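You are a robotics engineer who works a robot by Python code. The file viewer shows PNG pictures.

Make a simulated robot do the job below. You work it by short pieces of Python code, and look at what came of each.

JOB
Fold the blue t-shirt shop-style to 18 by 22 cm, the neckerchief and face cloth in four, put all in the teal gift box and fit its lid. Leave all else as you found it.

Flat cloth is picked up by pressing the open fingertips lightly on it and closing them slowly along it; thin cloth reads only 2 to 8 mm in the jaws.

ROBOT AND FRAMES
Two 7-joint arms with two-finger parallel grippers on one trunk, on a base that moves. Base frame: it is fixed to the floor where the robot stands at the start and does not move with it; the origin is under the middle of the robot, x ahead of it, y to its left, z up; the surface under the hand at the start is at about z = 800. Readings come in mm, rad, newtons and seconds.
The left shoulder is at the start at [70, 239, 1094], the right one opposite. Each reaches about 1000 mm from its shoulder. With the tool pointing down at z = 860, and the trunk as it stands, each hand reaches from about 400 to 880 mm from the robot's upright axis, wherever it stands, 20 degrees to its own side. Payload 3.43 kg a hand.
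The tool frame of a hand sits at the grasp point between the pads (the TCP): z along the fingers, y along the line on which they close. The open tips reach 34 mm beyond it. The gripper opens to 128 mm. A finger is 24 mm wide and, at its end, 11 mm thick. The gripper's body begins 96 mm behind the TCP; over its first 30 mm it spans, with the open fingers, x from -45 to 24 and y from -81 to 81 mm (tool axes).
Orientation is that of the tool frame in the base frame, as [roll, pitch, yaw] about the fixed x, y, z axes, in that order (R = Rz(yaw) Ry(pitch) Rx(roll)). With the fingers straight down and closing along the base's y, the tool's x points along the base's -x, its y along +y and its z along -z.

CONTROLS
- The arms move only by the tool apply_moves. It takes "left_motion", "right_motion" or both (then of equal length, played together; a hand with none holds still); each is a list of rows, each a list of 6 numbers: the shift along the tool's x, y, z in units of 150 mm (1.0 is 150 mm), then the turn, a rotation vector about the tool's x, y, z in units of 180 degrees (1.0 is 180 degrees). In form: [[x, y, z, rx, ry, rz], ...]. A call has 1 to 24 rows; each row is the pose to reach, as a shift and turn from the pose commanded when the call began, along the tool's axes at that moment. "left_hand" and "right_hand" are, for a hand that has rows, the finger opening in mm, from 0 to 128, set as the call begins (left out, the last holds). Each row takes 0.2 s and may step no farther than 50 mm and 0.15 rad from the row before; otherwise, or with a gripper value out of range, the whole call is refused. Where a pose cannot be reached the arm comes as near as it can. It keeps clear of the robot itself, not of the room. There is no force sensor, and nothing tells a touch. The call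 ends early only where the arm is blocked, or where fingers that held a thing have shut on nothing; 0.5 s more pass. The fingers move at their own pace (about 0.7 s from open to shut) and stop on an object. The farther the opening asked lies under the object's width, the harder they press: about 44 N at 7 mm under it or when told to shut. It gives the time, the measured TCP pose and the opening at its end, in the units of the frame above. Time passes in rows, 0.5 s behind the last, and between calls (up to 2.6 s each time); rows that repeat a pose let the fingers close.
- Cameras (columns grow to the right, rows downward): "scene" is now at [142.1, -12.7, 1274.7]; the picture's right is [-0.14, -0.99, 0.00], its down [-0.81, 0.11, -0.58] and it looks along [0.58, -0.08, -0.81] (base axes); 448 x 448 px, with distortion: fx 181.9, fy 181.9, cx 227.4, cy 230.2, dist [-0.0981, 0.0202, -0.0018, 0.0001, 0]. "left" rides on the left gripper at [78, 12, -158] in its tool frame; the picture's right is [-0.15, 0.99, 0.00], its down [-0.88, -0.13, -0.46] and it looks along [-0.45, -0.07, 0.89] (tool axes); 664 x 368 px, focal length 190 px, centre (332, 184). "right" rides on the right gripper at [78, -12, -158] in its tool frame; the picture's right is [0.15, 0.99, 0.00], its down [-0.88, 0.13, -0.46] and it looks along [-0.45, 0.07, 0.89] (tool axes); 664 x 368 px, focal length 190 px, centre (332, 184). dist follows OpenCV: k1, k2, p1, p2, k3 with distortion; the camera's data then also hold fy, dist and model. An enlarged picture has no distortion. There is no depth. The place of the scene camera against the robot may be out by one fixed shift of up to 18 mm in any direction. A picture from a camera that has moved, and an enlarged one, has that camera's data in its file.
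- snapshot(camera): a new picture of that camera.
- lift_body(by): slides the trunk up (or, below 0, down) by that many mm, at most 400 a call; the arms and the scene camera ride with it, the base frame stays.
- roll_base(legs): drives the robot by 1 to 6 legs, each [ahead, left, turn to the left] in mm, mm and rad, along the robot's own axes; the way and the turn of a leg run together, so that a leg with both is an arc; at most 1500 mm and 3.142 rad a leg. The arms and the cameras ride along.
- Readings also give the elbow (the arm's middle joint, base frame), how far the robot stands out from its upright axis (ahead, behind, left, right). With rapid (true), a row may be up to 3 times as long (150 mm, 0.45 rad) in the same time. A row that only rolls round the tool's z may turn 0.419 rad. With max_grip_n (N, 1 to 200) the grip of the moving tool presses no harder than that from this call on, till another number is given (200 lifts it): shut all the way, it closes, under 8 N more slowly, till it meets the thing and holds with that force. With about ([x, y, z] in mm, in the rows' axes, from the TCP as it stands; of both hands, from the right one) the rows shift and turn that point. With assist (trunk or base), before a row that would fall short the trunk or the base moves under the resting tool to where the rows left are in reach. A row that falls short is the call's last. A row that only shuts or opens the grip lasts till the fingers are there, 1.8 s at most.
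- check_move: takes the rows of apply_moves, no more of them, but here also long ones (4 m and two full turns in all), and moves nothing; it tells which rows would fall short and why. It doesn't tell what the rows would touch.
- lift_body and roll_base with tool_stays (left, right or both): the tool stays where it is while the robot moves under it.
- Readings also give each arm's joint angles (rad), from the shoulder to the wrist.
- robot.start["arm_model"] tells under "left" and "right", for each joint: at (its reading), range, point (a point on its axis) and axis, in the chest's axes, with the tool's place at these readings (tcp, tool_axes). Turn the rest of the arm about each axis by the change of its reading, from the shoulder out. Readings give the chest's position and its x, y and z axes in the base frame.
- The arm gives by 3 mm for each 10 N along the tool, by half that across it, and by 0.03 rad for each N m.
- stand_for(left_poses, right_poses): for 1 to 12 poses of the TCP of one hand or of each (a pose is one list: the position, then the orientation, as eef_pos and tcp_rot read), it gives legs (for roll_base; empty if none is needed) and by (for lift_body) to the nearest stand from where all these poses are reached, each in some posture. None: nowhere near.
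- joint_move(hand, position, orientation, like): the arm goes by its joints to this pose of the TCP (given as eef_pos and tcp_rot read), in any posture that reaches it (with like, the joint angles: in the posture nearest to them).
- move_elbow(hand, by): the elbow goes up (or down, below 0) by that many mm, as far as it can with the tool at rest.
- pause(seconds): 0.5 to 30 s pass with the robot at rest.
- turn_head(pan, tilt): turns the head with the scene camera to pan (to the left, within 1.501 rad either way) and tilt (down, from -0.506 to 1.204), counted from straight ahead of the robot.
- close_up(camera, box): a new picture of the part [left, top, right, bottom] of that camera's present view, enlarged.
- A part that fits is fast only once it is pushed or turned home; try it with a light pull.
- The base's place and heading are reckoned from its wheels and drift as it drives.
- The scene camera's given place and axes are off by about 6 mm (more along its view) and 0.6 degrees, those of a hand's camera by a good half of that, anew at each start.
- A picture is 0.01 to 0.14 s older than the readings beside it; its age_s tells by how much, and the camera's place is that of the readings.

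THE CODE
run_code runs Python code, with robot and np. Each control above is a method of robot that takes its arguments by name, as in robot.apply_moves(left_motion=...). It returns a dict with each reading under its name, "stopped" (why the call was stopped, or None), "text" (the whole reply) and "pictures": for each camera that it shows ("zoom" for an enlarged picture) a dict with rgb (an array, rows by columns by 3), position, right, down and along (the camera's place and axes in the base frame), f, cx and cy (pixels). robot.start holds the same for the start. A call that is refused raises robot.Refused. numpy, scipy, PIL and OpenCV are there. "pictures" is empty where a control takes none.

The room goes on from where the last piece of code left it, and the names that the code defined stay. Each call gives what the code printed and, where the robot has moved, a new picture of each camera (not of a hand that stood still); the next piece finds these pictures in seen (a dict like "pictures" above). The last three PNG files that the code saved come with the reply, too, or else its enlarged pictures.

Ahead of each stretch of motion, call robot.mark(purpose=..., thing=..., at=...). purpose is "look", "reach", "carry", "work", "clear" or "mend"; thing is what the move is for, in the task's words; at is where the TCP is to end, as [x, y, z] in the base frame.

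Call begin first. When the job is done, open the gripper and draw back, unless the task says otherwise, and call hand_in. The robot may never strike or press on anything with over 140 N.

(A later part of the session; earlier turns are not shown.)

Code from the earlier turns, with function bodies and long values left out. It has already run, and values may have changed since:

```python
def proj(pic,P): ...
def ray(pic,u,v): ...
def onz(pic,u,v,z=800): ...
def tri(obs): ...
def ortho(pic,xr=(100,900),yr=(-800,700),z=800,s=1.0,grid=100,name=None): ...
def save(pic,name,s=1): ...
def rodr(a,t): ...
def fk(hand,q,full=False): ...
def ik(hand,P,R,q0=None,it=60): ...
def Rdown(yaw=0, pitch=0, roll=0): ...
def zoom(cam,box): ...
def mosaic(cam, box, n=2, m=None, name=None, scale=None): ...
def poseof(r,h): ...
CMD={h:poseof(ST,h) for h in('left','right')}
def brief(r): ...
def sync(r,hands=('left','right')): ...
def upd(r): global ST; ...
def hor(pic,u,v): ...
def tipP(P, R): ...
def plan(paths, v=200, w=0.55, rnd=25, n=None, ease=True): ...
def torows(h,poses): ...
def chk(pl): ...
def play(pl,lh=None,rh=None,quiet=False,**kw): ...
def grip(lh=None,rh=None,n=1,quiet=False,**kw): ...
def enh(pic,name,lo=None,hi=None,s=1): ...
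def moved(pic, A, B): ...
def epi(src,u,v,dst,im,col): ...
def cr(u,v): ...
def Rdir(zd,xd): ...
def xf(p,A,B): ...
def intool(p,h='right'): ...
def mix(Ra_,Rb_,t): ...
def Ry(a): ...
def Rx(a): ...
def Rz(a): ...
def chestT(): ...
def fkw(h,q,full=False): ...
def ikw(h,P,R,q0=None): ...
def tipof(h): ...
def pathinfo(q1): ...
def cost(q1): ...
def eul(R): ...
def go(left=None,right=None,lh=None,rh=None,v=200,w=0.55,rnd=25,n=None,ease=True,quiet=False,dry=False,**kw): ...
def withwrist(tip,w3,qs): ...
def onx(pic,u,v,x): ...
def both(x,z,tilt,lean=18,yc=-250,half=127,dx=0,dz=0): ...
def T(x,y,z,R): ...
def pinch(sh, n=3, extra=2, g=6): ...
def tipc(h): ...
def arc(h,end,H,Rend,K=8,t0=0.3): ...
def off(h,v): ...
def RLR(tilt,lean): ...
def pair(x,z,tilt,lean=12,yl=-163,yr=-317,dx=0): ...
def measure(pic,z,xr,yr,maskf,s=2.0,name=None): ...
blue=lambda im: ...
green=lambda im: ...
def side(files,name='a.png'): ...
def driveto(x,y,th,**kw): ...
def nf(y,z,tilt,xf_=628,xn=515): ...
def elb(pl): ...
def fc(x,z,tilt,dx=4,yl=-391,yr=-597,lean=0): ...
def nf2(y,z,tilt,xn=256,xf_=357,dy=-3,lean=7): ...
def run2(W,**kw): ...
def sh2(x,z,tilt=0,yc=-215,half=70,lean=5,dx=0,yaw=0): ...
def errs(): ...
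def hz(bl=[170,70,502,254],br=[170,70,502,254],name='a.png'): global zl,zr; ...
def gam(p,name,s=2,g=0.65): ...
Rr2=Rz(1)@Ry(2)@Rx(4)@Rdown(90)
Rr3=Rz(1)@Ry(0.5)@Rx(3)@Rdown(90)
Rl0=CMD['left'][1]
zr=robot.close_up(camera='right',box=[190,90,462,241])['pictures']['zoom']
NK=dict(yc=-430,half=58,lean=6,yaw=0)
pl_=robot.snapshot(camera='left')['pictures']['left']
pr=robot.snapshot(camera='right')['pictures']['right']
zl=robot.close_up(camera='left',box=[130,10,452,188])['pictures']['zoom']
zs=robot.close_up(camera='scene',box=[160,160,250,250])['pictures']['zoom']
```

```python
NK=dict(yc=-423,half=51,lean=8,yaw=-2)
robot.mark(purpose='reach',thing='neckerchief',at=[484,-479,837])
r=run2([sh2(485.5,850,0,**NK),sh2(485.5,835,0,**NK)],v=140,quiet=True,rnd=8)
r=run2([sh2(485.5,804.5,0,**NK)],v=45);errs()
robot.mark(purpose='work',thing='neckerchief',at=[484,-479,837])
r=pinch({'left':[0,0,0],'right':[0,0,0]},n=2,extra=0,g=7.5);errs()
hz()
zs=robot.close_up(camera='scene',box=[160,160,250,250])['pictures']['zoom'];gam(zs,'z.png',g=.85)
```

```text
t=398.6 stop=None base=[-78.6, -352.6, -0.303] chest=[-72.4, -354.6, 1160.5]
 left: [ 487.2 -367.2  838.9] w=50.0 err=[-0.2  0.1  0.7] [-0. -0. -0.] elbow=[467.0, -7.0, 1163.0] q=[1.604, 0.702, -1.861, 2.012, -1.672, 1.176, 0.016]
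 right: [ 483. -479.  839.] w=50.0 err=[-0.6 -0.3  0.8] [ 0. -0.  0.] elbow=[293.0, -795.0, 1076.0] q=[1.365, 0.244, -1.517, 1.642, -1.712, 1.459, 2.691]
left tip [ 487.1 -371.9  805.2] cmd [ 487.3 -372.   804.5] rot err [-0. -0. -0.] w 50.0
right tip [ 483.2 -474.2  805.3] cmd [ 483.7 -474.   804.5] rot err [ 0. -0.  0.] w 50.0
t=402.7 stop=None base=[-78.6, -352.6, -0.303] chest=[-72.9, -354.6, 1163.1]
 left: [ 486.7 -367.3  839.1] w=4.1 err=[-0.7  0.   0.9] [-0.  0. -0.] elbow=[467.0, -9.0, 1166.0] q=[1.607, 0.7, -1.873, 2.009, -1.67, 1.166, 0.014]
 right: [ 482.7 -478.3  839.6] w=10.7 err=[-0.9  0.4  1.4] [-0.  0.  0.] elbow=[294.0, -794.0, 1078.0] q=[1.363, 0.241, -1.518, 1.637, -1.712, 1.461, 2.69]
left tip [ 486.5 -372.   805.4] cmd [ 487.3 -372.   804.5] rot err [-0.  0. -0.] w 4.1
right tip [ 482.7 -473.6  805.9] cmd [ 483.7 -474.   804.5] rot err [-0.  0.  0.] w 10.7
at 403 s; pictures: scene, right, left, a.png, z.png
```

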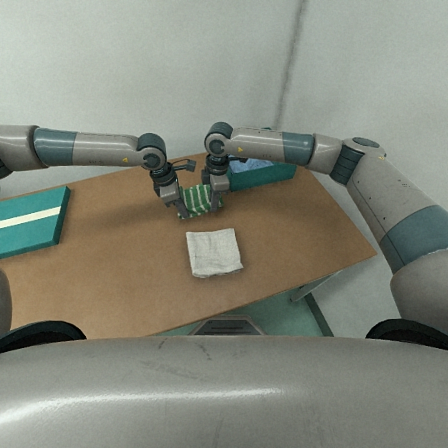

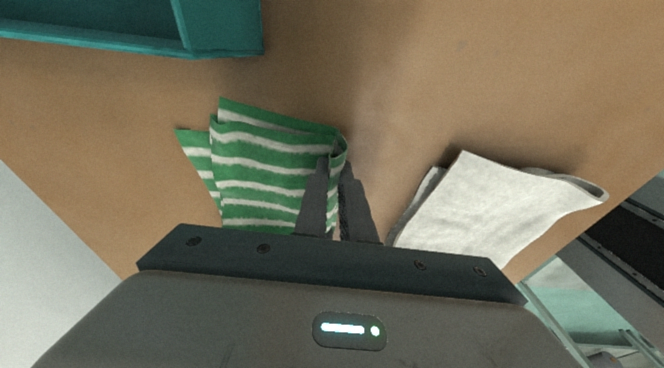

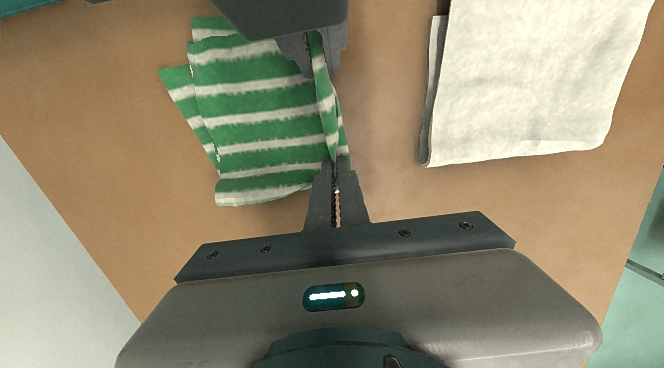

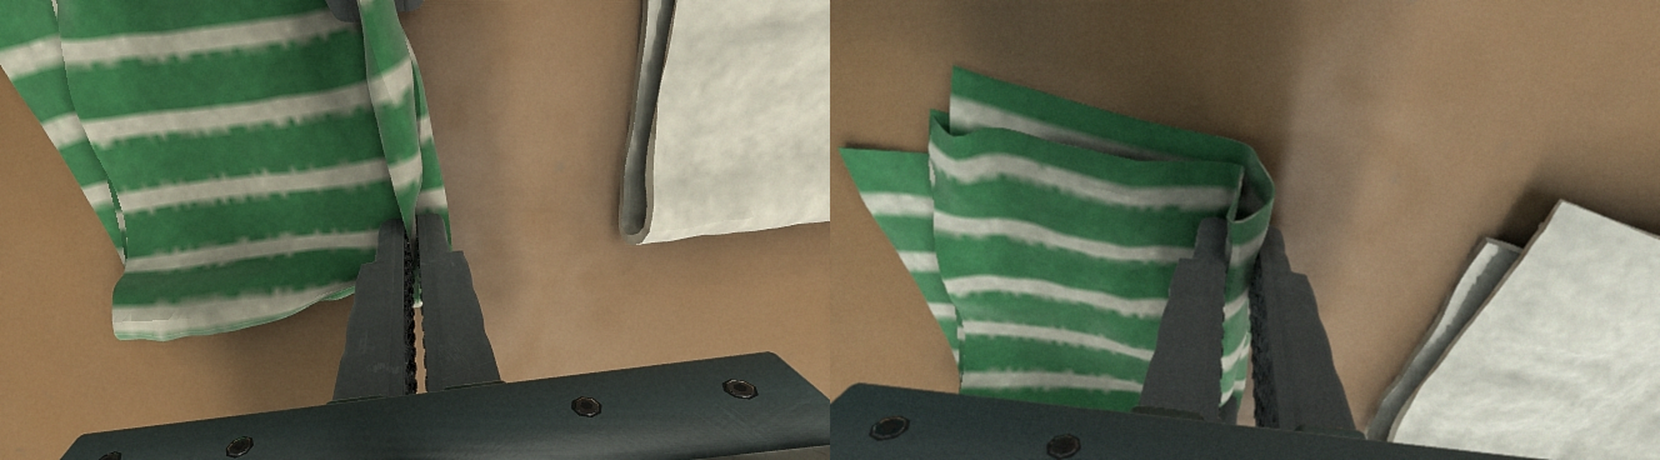

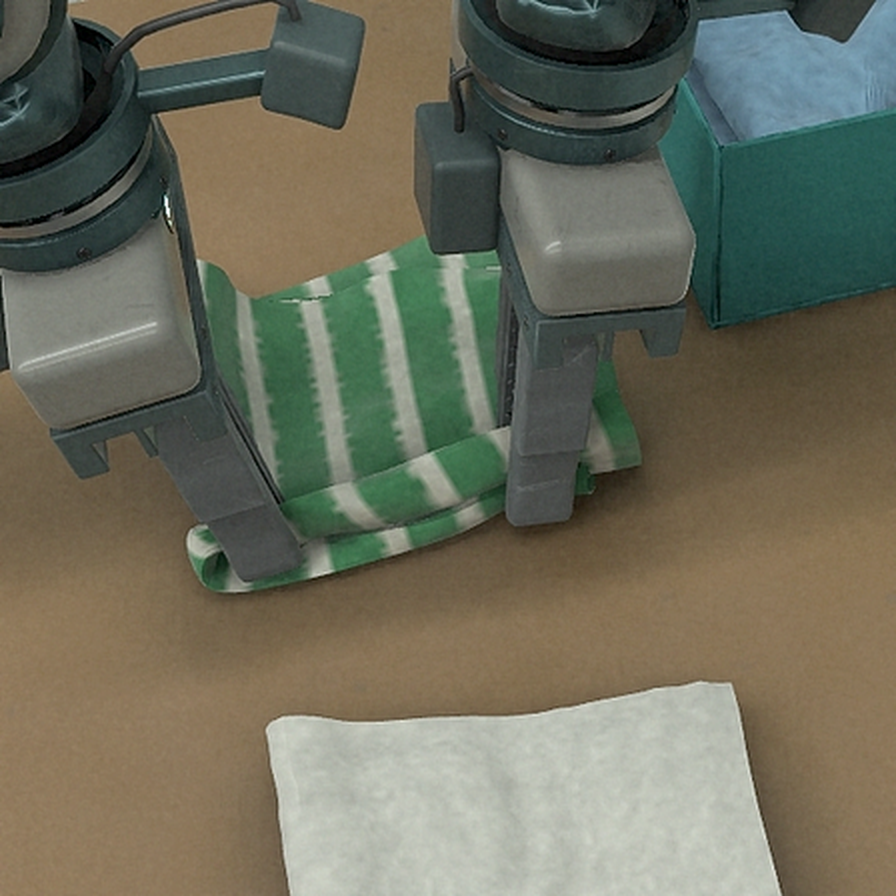

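```python
robot.mark(purpose='carry',thing='neckerchief',at=[540,-490,1010])
r=run2([sh2(485.5,807,0,**NK)],lh=0,rh=0,n=2,max_grip_n=18)
r=run2([sh2(488,830,0,**NK),sh2(540,975,-4,**{**NK,'yc':-432,'yaw':-1})],v=120,rnd=12)
hz()
zs=robot.close_up(camera='scene',box=[150,115,260,225])['pictures']['zoom'];gam(zs,'z.png',g=.85)
```

```text
t=403.9 stop=None base=[-78.6, -352.6, -0.303] chest=[-72.5, -354.5, 1163.1]
 left: [ 486.8 -367.6  841.3] w=3.0 err=[-0.6 -0.3  0.6] [-0.    0.01 -0.  ] elbow=[467.0, -8.0, 1167.0] q=[1.609, 0.702, -1.869, 2.011, -1.665, 1.168, 0.012]
 right: [ 482.8 -478.5  841.2] w=3.0 err=[-0.8  0.2  0.5] [ 0. -0.  0.] elbow=[293.0, -795.0, 1079.0] q=[1.365, 0.243, -1.518, 1.642, -1.714, 1.461, 2.693]
t=406.3 stop=None base=[-78.6, -352.6, -0.303] chest=[-72.2, -354.7, 1160.2]
 left: [ 538.2 -376.7 1008.5] w=2.6 err=[-0.4 -0.5 -0.1] [ 0. -0. -0.] elbow=[456.0, -11.0, 1258.0] q=[1.869, 0.686, -1.751, 1.897, -1.41, 1.365, -0.101]
 right: [ 536.3 -487.5 1008.8] w=3.0 err=[-0.4  0.2  0.2] [ 0.  0. -0.] elbow=[309.0, -780.0, 1178.0] q=[1.597, 0.197, -1.377, 1.499, -1.548, 1.616, 2.592]
at 407 s; pictures: scene, right, left, a.png, z.png
```

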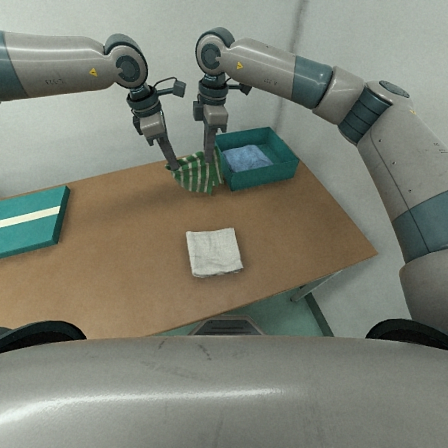

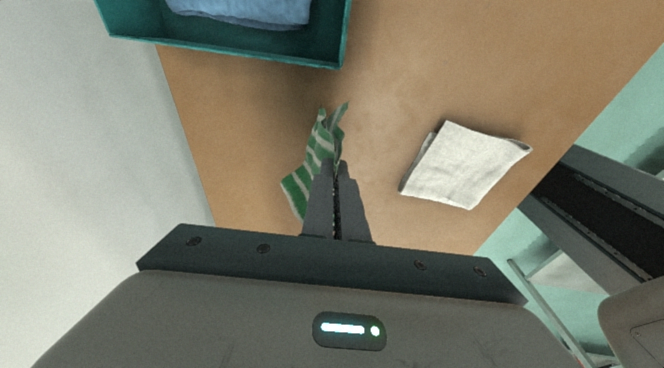

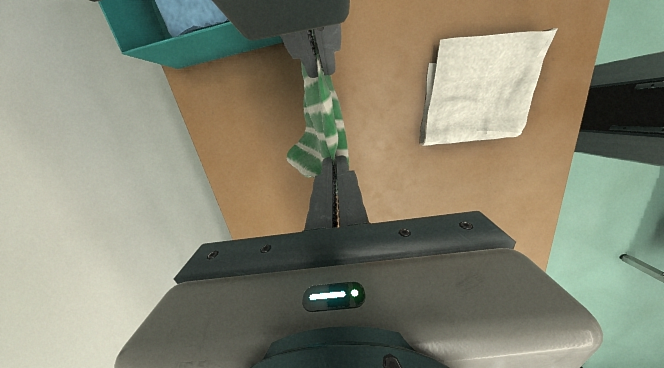

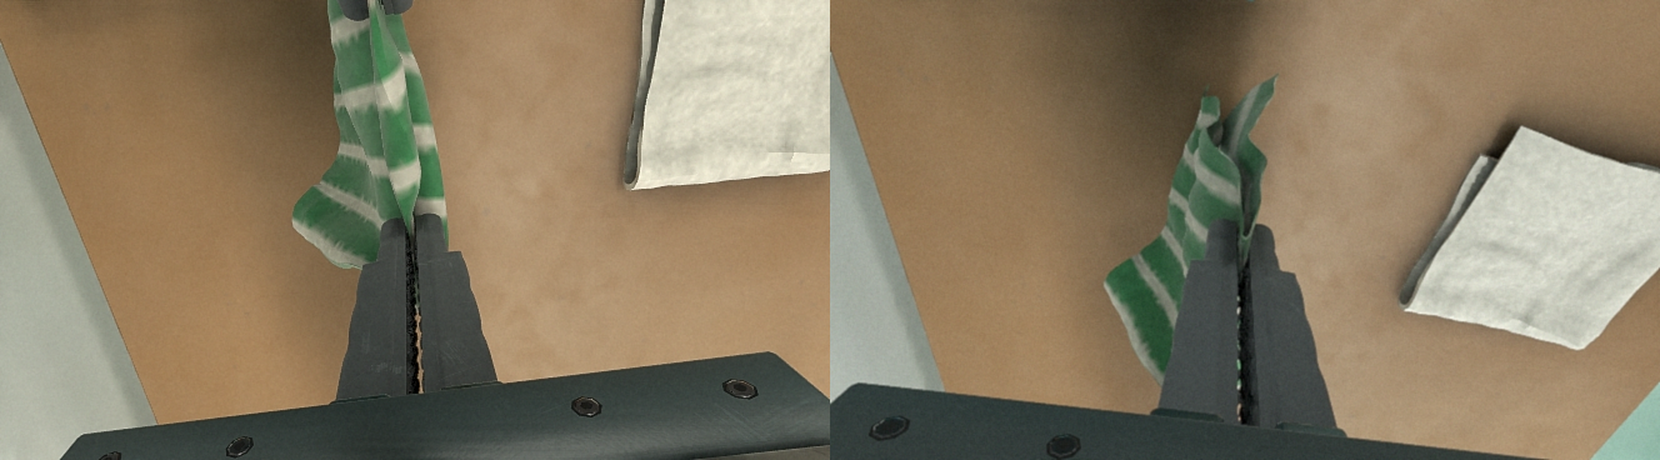

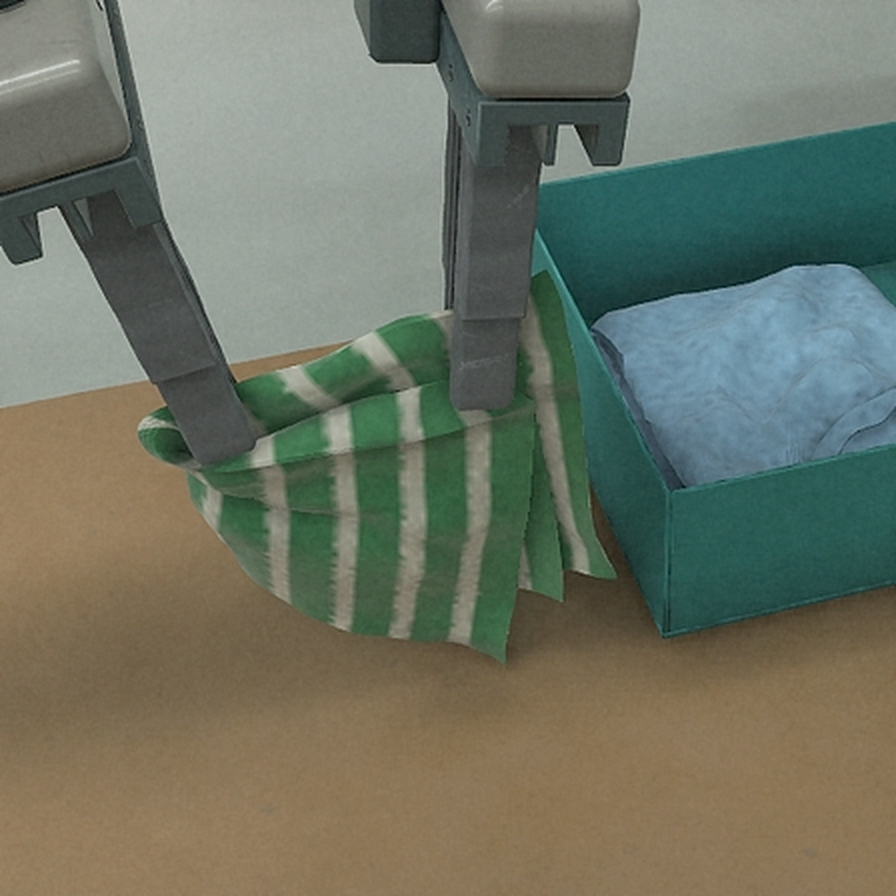

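```python
r=robot.snapshot(camera='scene');print(r['text'][:600])
errs()
zr=robot.close_up(camera='right',box=[250,80,430,230])['pictures']['zoom'];gam(zr,'a.png',g=.8)
zl=robot.close_up(camera='left',box=[250,30,430,200])['pictures']['zoom'];gam(zl,'b.png',g=.8)
zs=robot.close_up(camera='scene',box=[160,135,240,215])['pictures']['zoom'];gam(zs,'z.png',g=.8)
```

```text
taken
left tip [ 540.5 -381.4  974.9] cmd [ 540.9 -381.   975. ] rot err [ 0. -0. -0.] w 2.6
right tip [ 538.6 -482.8  975.2] cmd [ 539.1 -483.   975. ] rot err [ 0.  0. -0.] w 3.0
at 407 s; pictures: a.png, b.png, z.png
```

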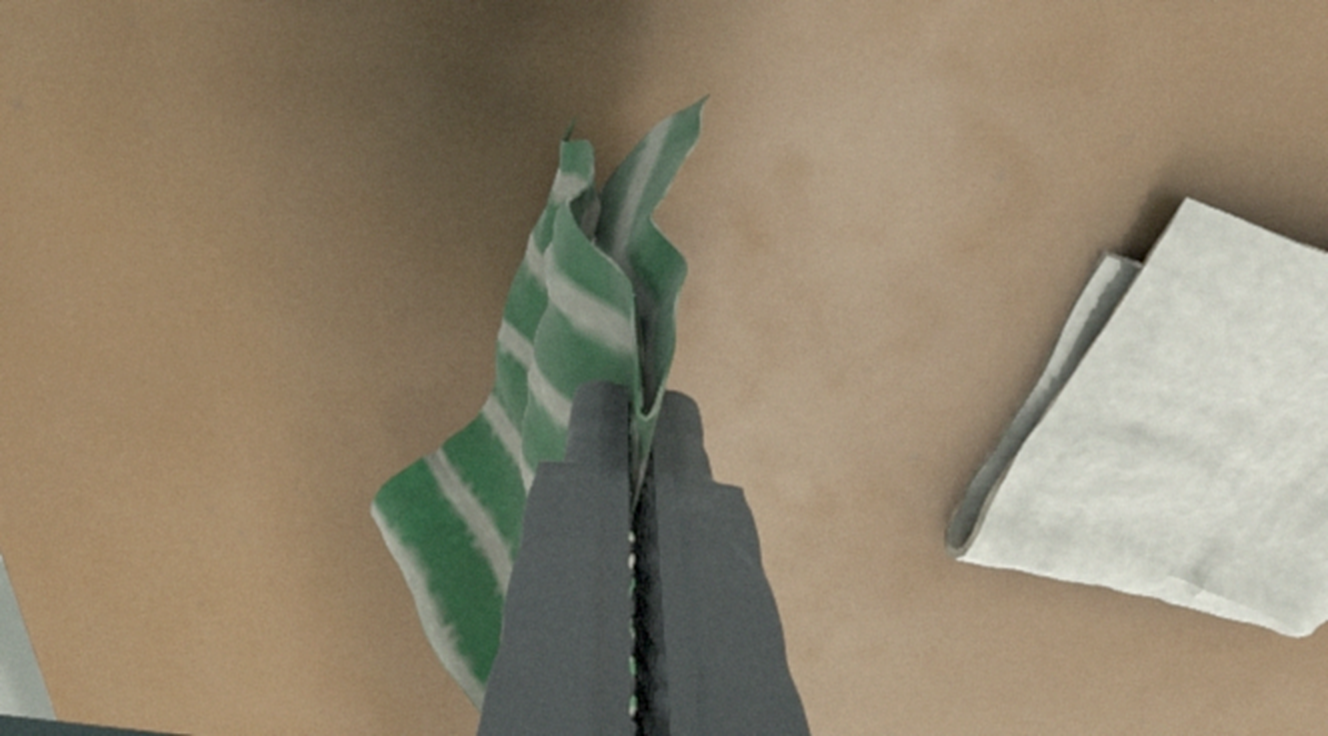

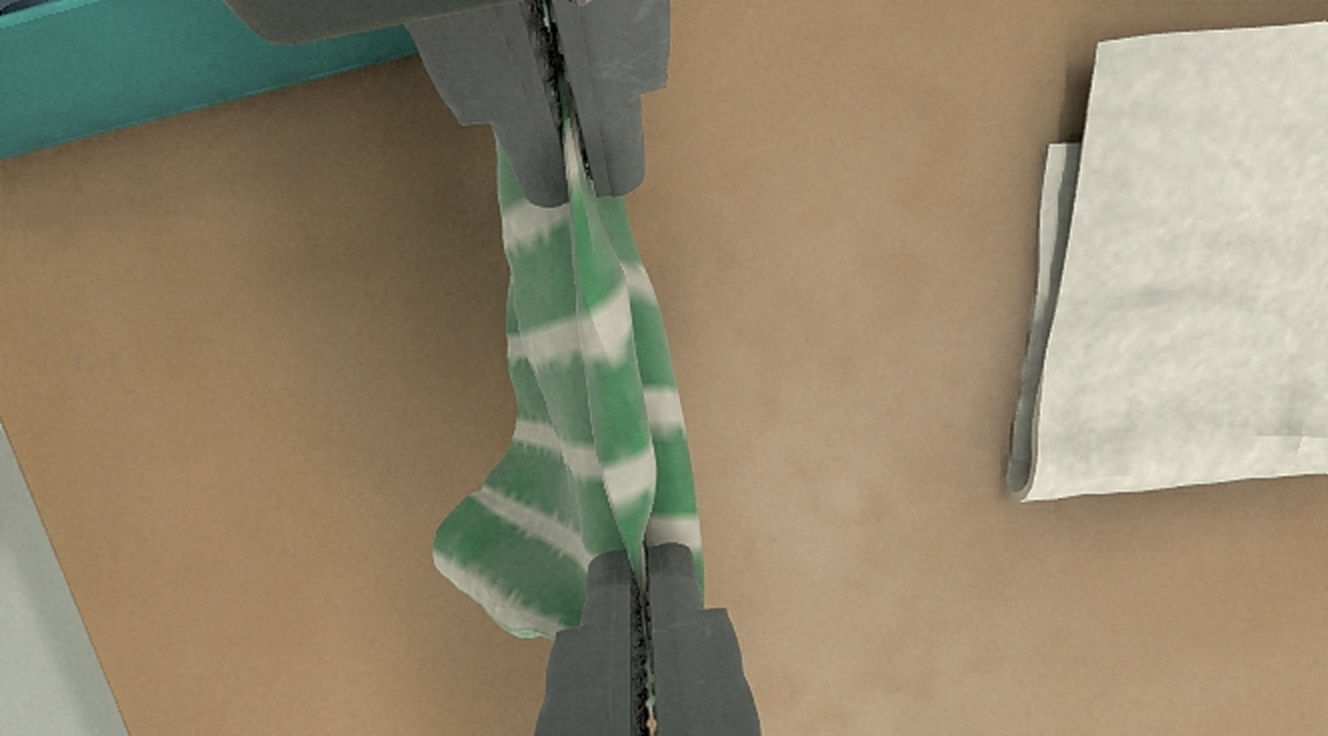

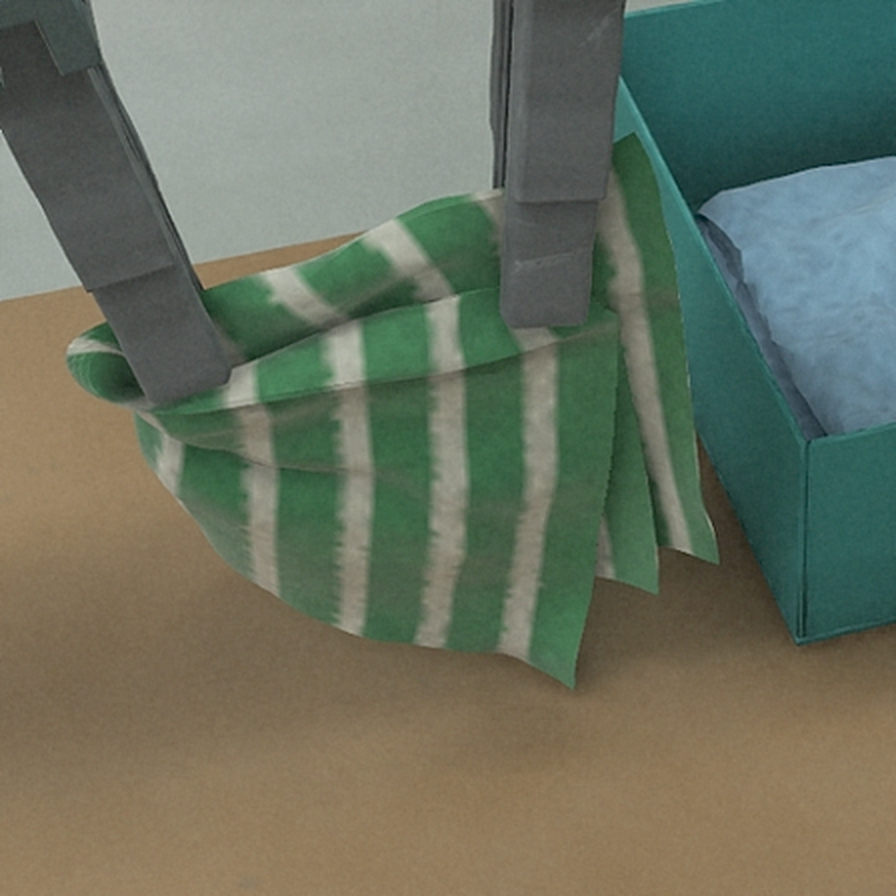

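```python
print('A',tri([(zs,576/2,688/2),(zr,708/2,96/2)]))
print('B',tri([(zs,718/2,565/2),(zr,572/2,122/2)]))
print('spine end',tri([(zl,434/2,552/2),(zr,373/2,505/2)]))
pl_=robot.snapshot(camera='left')['pictures']['left'];pr=robot.snapshot(camera='right')['pictures']['right']
print('rim near-left',onz(pr,346,63,892),'far-left',onz(pr,108,35,892))
NB={**NK,'yc':-693,'yaw':0}
W=[sh2(660,1075,-12,**{**NK,'yc':-500,'yaw':-1}),sh2(745,1075,-24,**NB),sh2(762,1015,-28,**NB)]
pl=run2(W,dry=True)
```

```text
A (array([ 537.36, -500.33,  809.83]), [22.9, 22.9])
B (array([ 564.9 , -526.82,  847.33]), [12.6, 12.6])
spine end (array([ 623.67, -385.16,  886.79]), [2.3, 2.3])
rim near-left [ 541.59 -576.03  892.  ] far-left [ 828.5  -567.29  892.  ]
13 rows every row is in reach
at 407 s; pictures: scene
```

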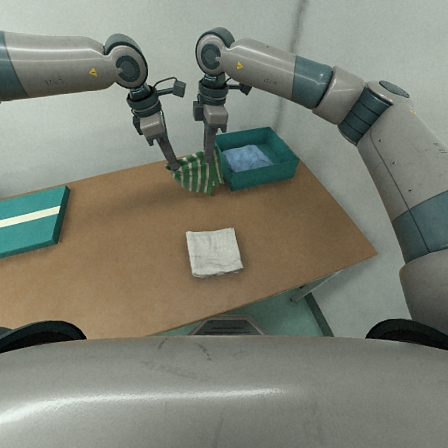

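```python
robot.mark(purpose='carry',thing='neckerchief',at=[755,-749,1040])
W=[sh2(610,1070,-9,**{**NK,'yc':-445,'yaw':-1}),sh2(700,1082,-19,**{**NK,'yc':-590,'yaw':0}),sh2(755,1070,-26,**NB),sh2(772,1012,-29,**NB)]
r=run2(W,v=150,rnd=20)
hz([170,30,502,214],[170,50,502,234])
zs=robot.close_up(camera='scene',box=[205,105,305,205])['pictures']['zoom'];gam(zs,'z.png',g=.8)
```

```text
t=411.8 stop=None base=[-78.6, -352.6, -0.303] chest=[-71.6, -356.6, 1160.4]
 left: [ 754.7 -637.6 1041.8] w=2.6 err=[-1.  -0.3  0.4] [ 0.  0. -0.] elbow=[443.0, -324.0, 1240.0] q=[1.773, -0.058, -1.787, 0.719, -1.651, 1.208, -0.48]
 right: [ 755.9 -748.1 1042.2] w=3.0 err=[0.2 0.6 0.8] [-0.  0.  0.] elbow=[304.0, -790.0, 1190.0] q=[1.62, 0.222, -1.312, 0.667, -1.676, 1.253, 1.658]
at 412 s; pictures: scene, right, left, a.png, z.png
```

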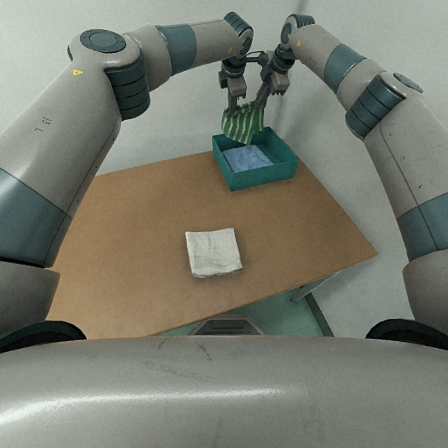

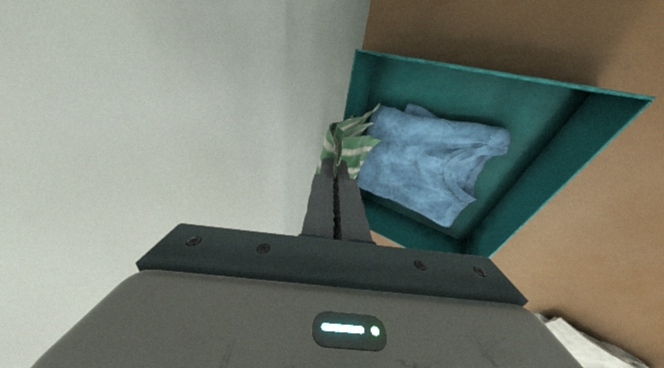

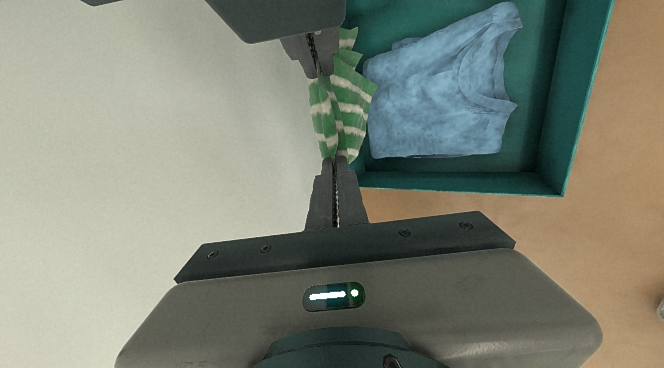

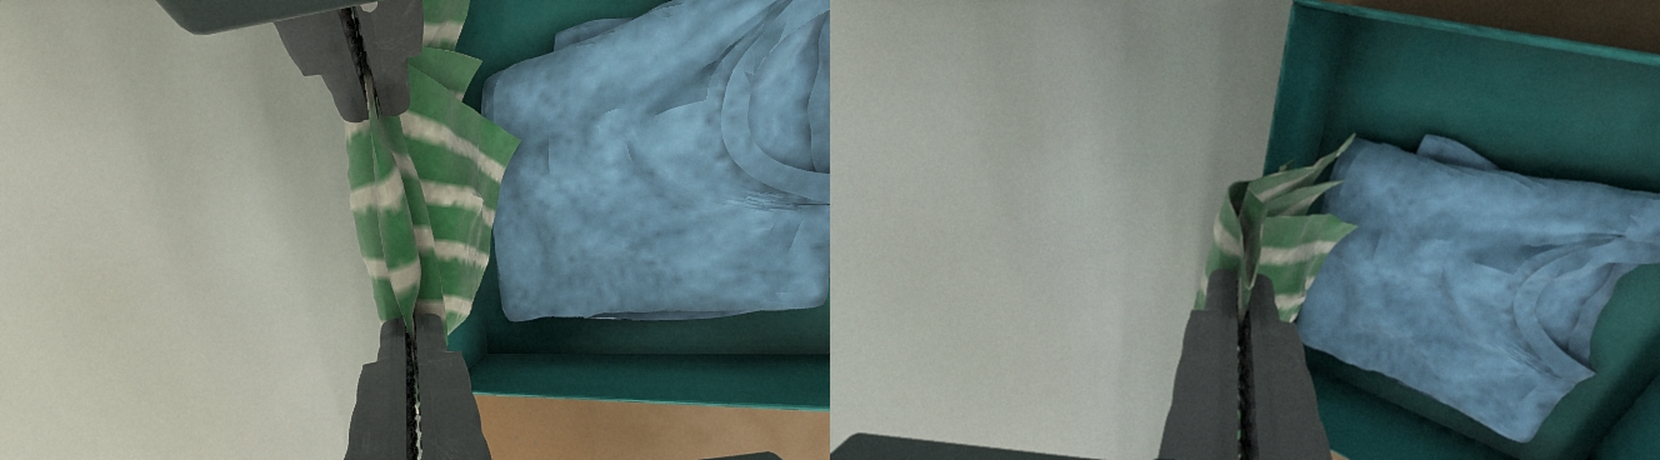

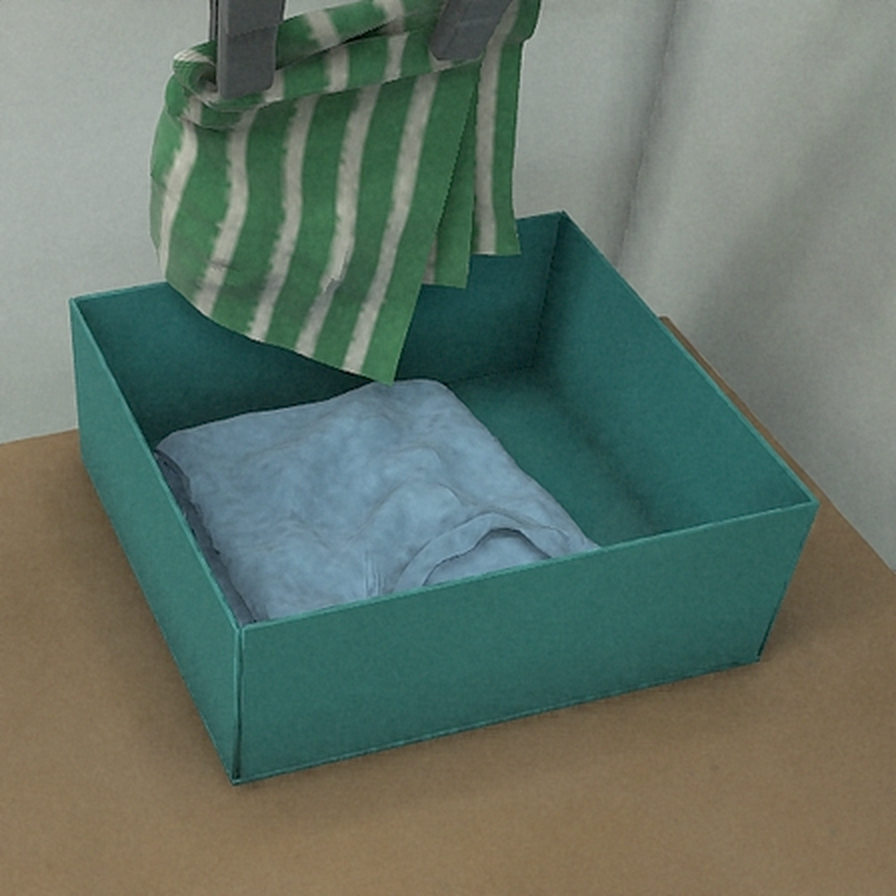

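```python
print('bottom',tri([(zl,520/1.25,140/1.25),(zr,527/1.25,227/1.25)]),tri([(zl,520/1.25,140/1.25),(zs,392/2,384/2)]))
print('second',tri([(zl,483/1.25,60/1.25),(zr,513/1.25,182/1.25)]),tri([(zl,483/1.25,60/1.25),(zs,466/2,288/2)]))
print('top',tri([(zr,525/1.25,134/1.25),(zs,520/2,255/2)]))
W=[sh2(768,992,-29,**NB),sh2(712,975,-24,**NB),sh2(662,936,-19,**NB),sh2(632,892,-15,**NB),sh2(620,856,-13,**NB)]
pl=run2(W,v=100,rnd=8,dry=True)
```

```text
bottom (array([ 764.44, -730.33,  851.21]), [0.2, 0.2]) (array([ 766.24, -728.03,  849.79]), [2.7, 2.7])
second (array([ 770.48, -768.75,  893.39]), [0.9, 0.9]) (array([ 770.15, -766.07,  894.55]), [2.6, 2.6])
top (array([ 770.96, -795.18,  905.16]), [3.0, 3.0])
13 rows every row is in reach
at 412 s; pictures: scene
```

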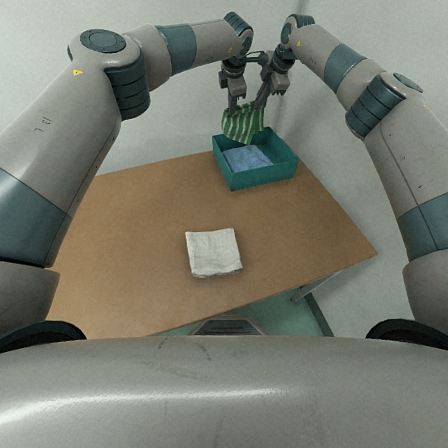

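```python
def nb(x,z,t,yc):return sh2(x,z,t,**{**NB,'yc':yc})
W=[nb(770,1006,-32,-724),nb(769,986,-32,-725),nb(738,950,-29,-694)]
pl=run2(W,v=70,rnd=5,dry=True)
robot.mark(purpose='carry',thing='neckerchief',at=[622,-746,889])
r=run2(W,v=70,rnd=5)
hz([200,0,532,184],[200,50,532,234])
zs=robot.close_up(camera='scene',box=[205,105,305,205])['pictures']['zoom'];gam(zs,'z.png',g=.8)
```

```text
10 rows every row is in reach
t=415.1 stop=None base=[-78.6, -352.6, -0.303] chest=[-71.8, -356.8, 1160.4]
 left: [ 720.7 -638.2  980. ] w=2.6 err=[-1.   0.1  0.6] [-0. -0. -0.] elbow=[457.0, -298.0, 1222.0] q=[1.737, 0.009, -1.847, 0.97, -1.74, 1.15, -0.258]
 right: [ 720.5 -749.2  979.8] w=3.0 err=[-1.2  0.5  0.4] [-0. -0. -0.] elbow=[272.0, -846.0, 1146.0] q=[1.518, 0.375, -1.347, 0.99, -1.738, 1.185, 1.833]
at 415 s; pictures: scene, right, left, a.png, z.png
```

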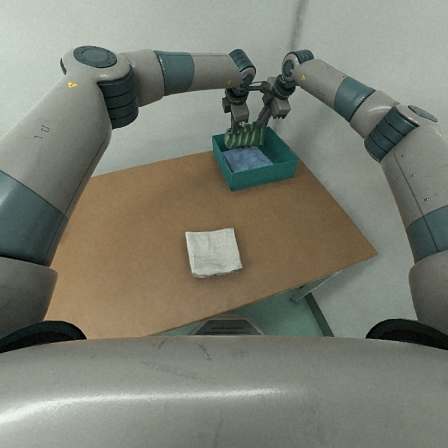

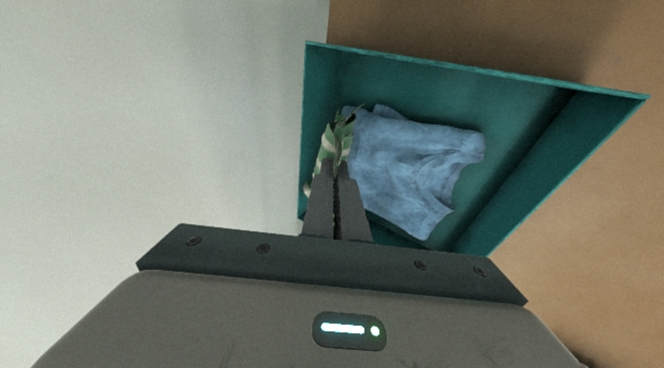

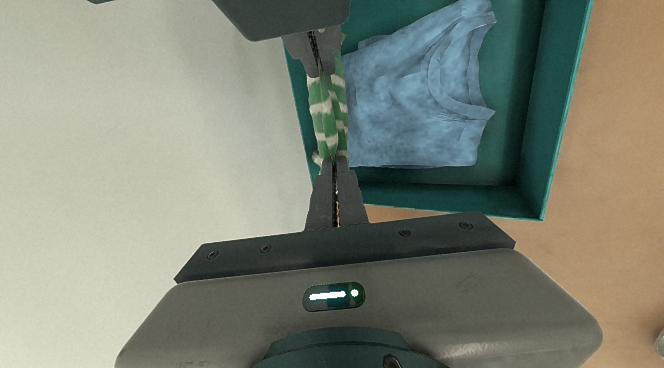

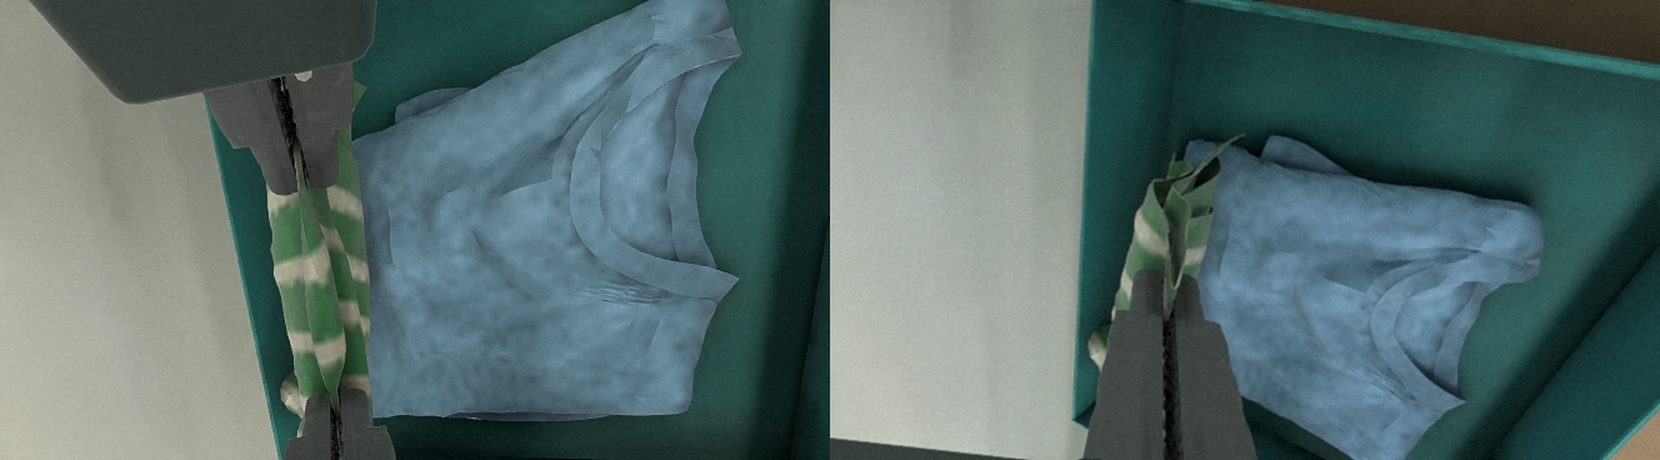

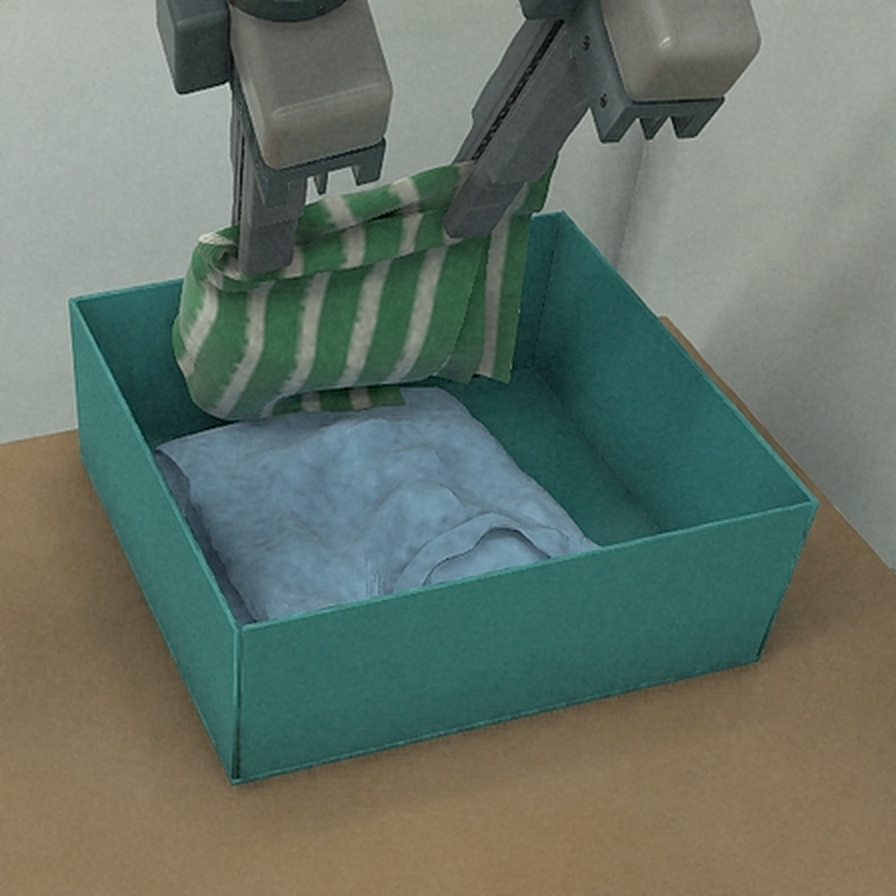

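```python
zs=robot.close_up(camera='scene',box=[218,120,278,180])['pictures']['zoom'];gam(zs,'z.png',g=.6)
zr=robot.close_up(camera='right',box=[290,85,400,195])['pictures']['zoom'];gam(zr,'a.png',g=.6)
print(onz(zs,(405-0)/2,0,830) if False else '')
s=robot.snapshot(camera='scene')['pictures']['scene']
for u,v in[(405,400),(320,410),(470,382),(510,382)]:
    uu,vv=205+u*100/896,105+v*100/896
    print(u,v,onz(s,uu,vv,832).round(0))
```

```text
405 400 [ 759. -727.  832.]
320 410 [ 764. -681.  832.]
470 382 [ 765. -766.  832.]
510 382 [ 759. -787.  832.]
at 415 s; pictures: z.png, a.png
```

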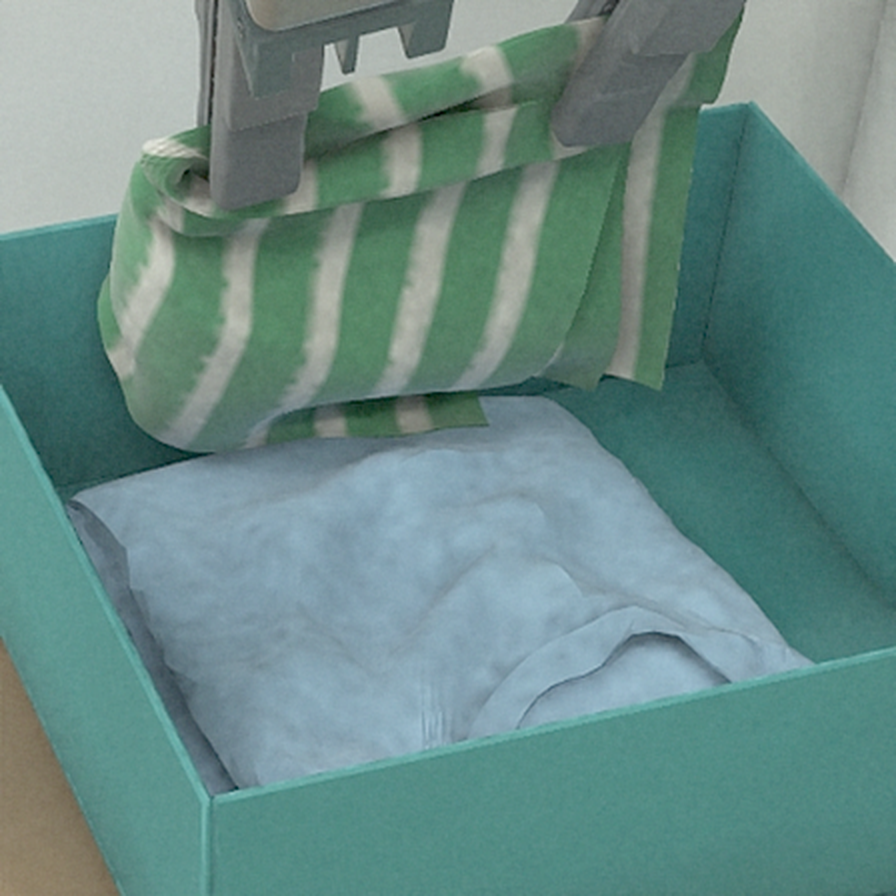

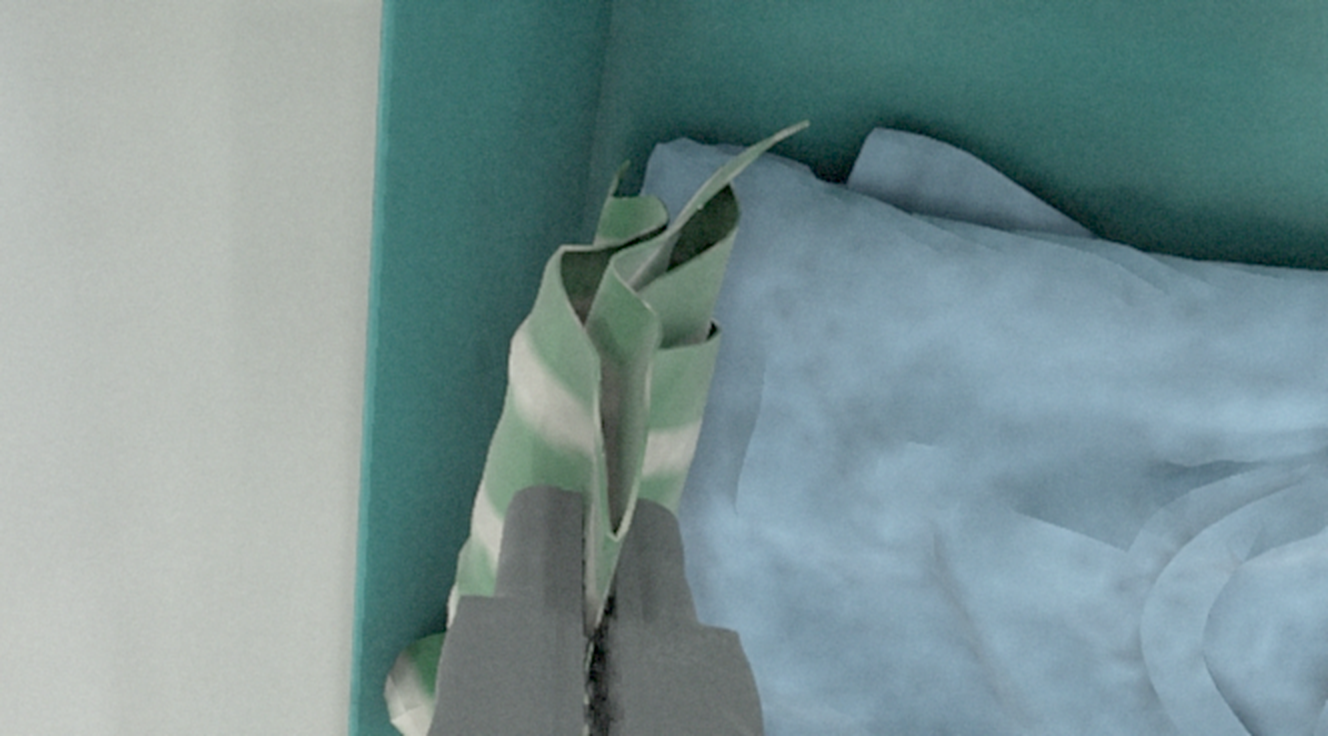

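```python
robot.mark(purpose='mend',thing='neckerchief',at=[660,-749,1056])
r=run2([nb(722,1005,-22,-694),nb(680,1024,-8,-694),nb(650,1024,0,-694)],v=110,rnd=10)
hz([170,30,502,214],[170,50,502,234])
zs=robot.close_up(camera='scene',box=[200,100,300,200])['pictures']['zoom'];gam(zs,'z.png',g=.7)
```

```text
t=417.9 stop=None base=[-78.6, -352.6, -0.303] chest=[-71.7, -356.7, 1160.4]
 left: [ 649.9 -638.7 1058.1] w=2.2 err=[-0.1 -0.4  0.4] [-0. -0.  0.] elbow=[432.0, -343.0, 1245.0] q=[1.777, -0.106, -1.614, 0.572, -1.332, 1.585, -0.579]
 right: [ 650.1 -749.5 1058.2] w=3.0 err=[0.1 0.2 0.5] [ 0. -0.  0.] elbow=[313.0, -759.0, 1227.0] q=[1.71, 0.15, -1.377, 0.487, -1.552, 1.78, 1.635]
at 418 s; pictures: scene, right, left, a.png, z.png
```

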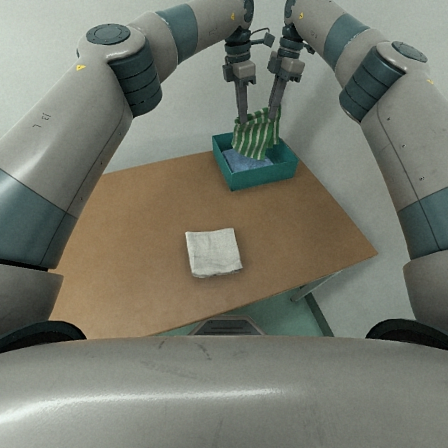

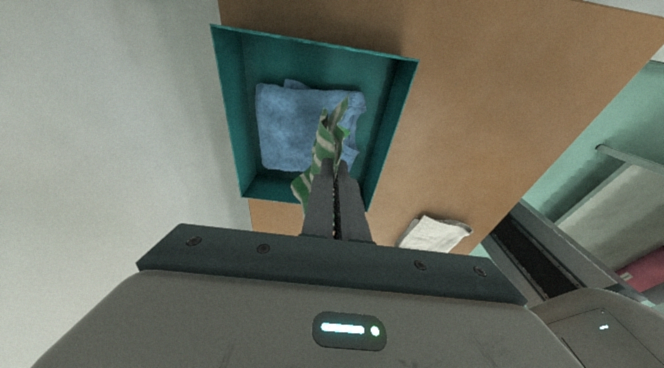

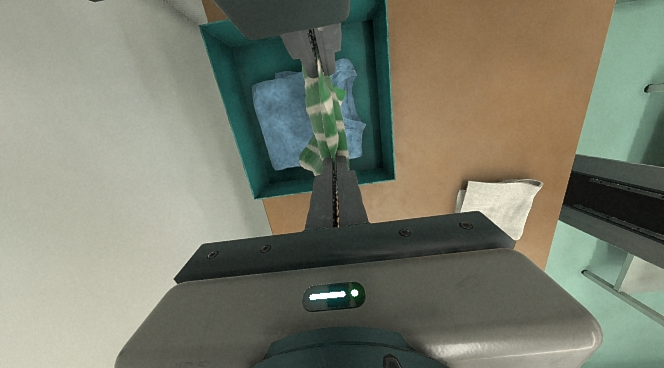

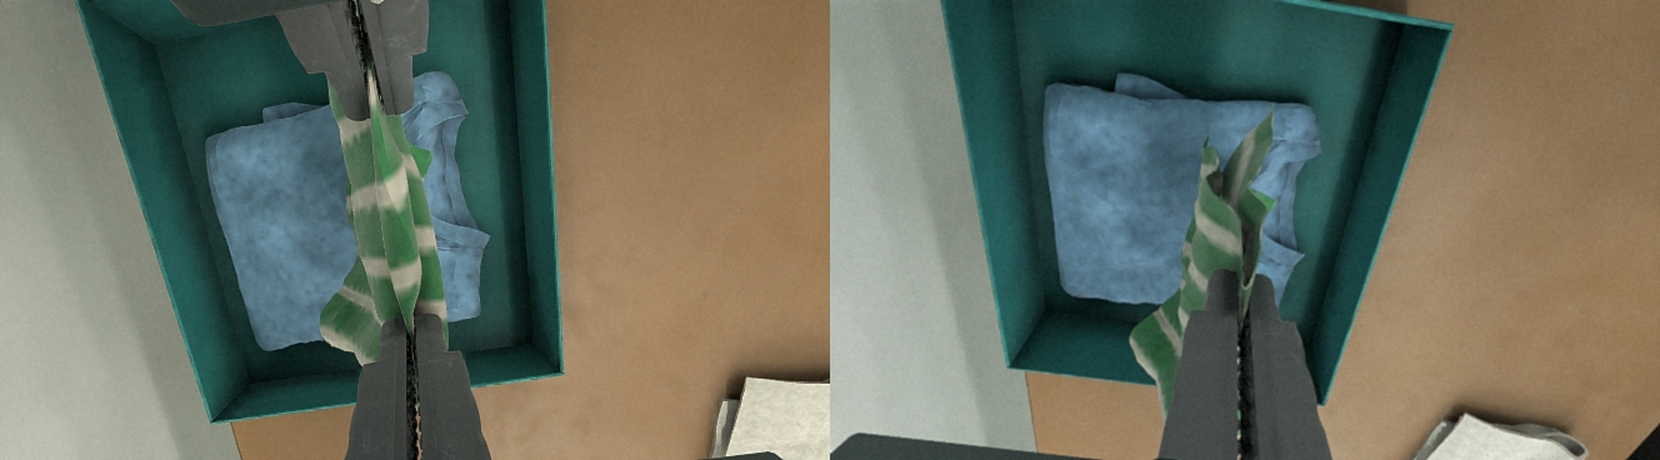

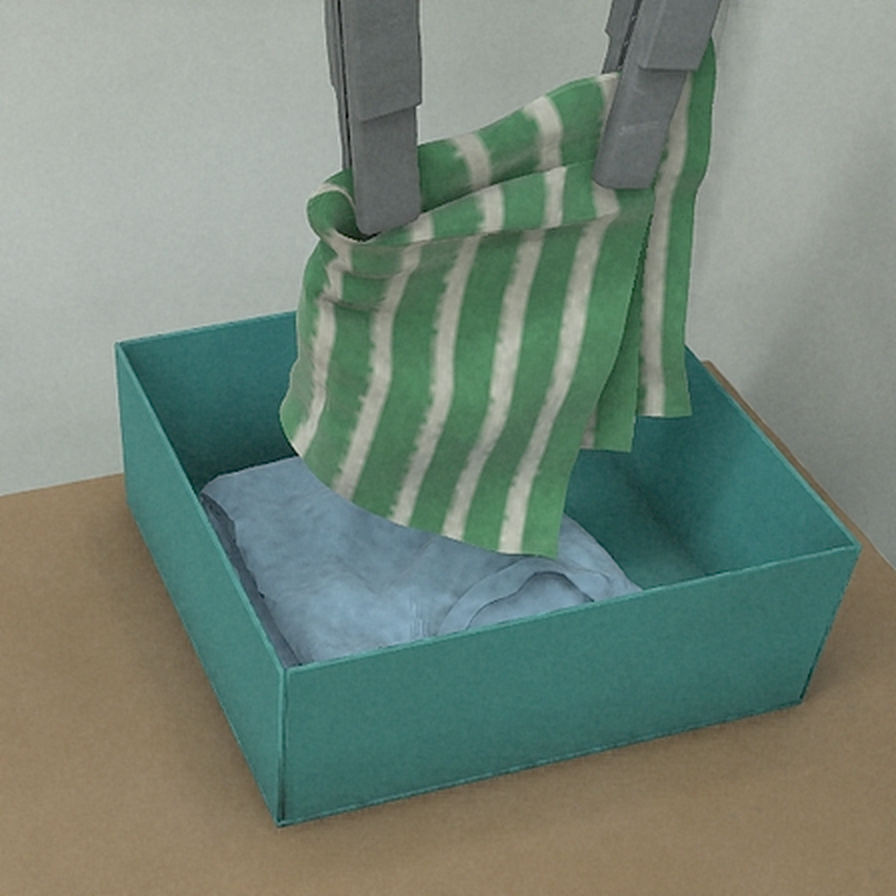

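```python
print('L4',tri([(zl,431/1.25,152/1.25),(zr,445/1.25,203/1.25)]),tri([(zl,431/1.25,152/1.25),(zs,556/2,557/2)]))
print('L2',tri([(zr,443/1.25,110/1.25),(zs,692/2,415/2)]))
print('spine',tri([(zl,320/1.25,320/1.25),(zr,299/1.25,338/1.25)]))
zr=robot.close_up(camera='right',box=[280,85,400,205])['pictures']['zoom'];gam(zr,'a.png',g=.6)
zs2=robot.close_up(camera='scene',box=[225,100,290,165])['pictures']['zoom'];gam(zs2,'z.png',g=.6)
```

```text
L4 (array([ 623.41, -734.47,  872.98]), [0.1, 0.1]) (array([ 623.89, -733.37,  867.07]), [2.0, 2.0])
L2 (array([ 640.74, -800.35,  918.09]), [1.3, 1.3])
spine (array([ 710.41, -642.6 ,  930.78]), [3.2, 3.2])
at 418 s; pictures: a.png, z.png
```

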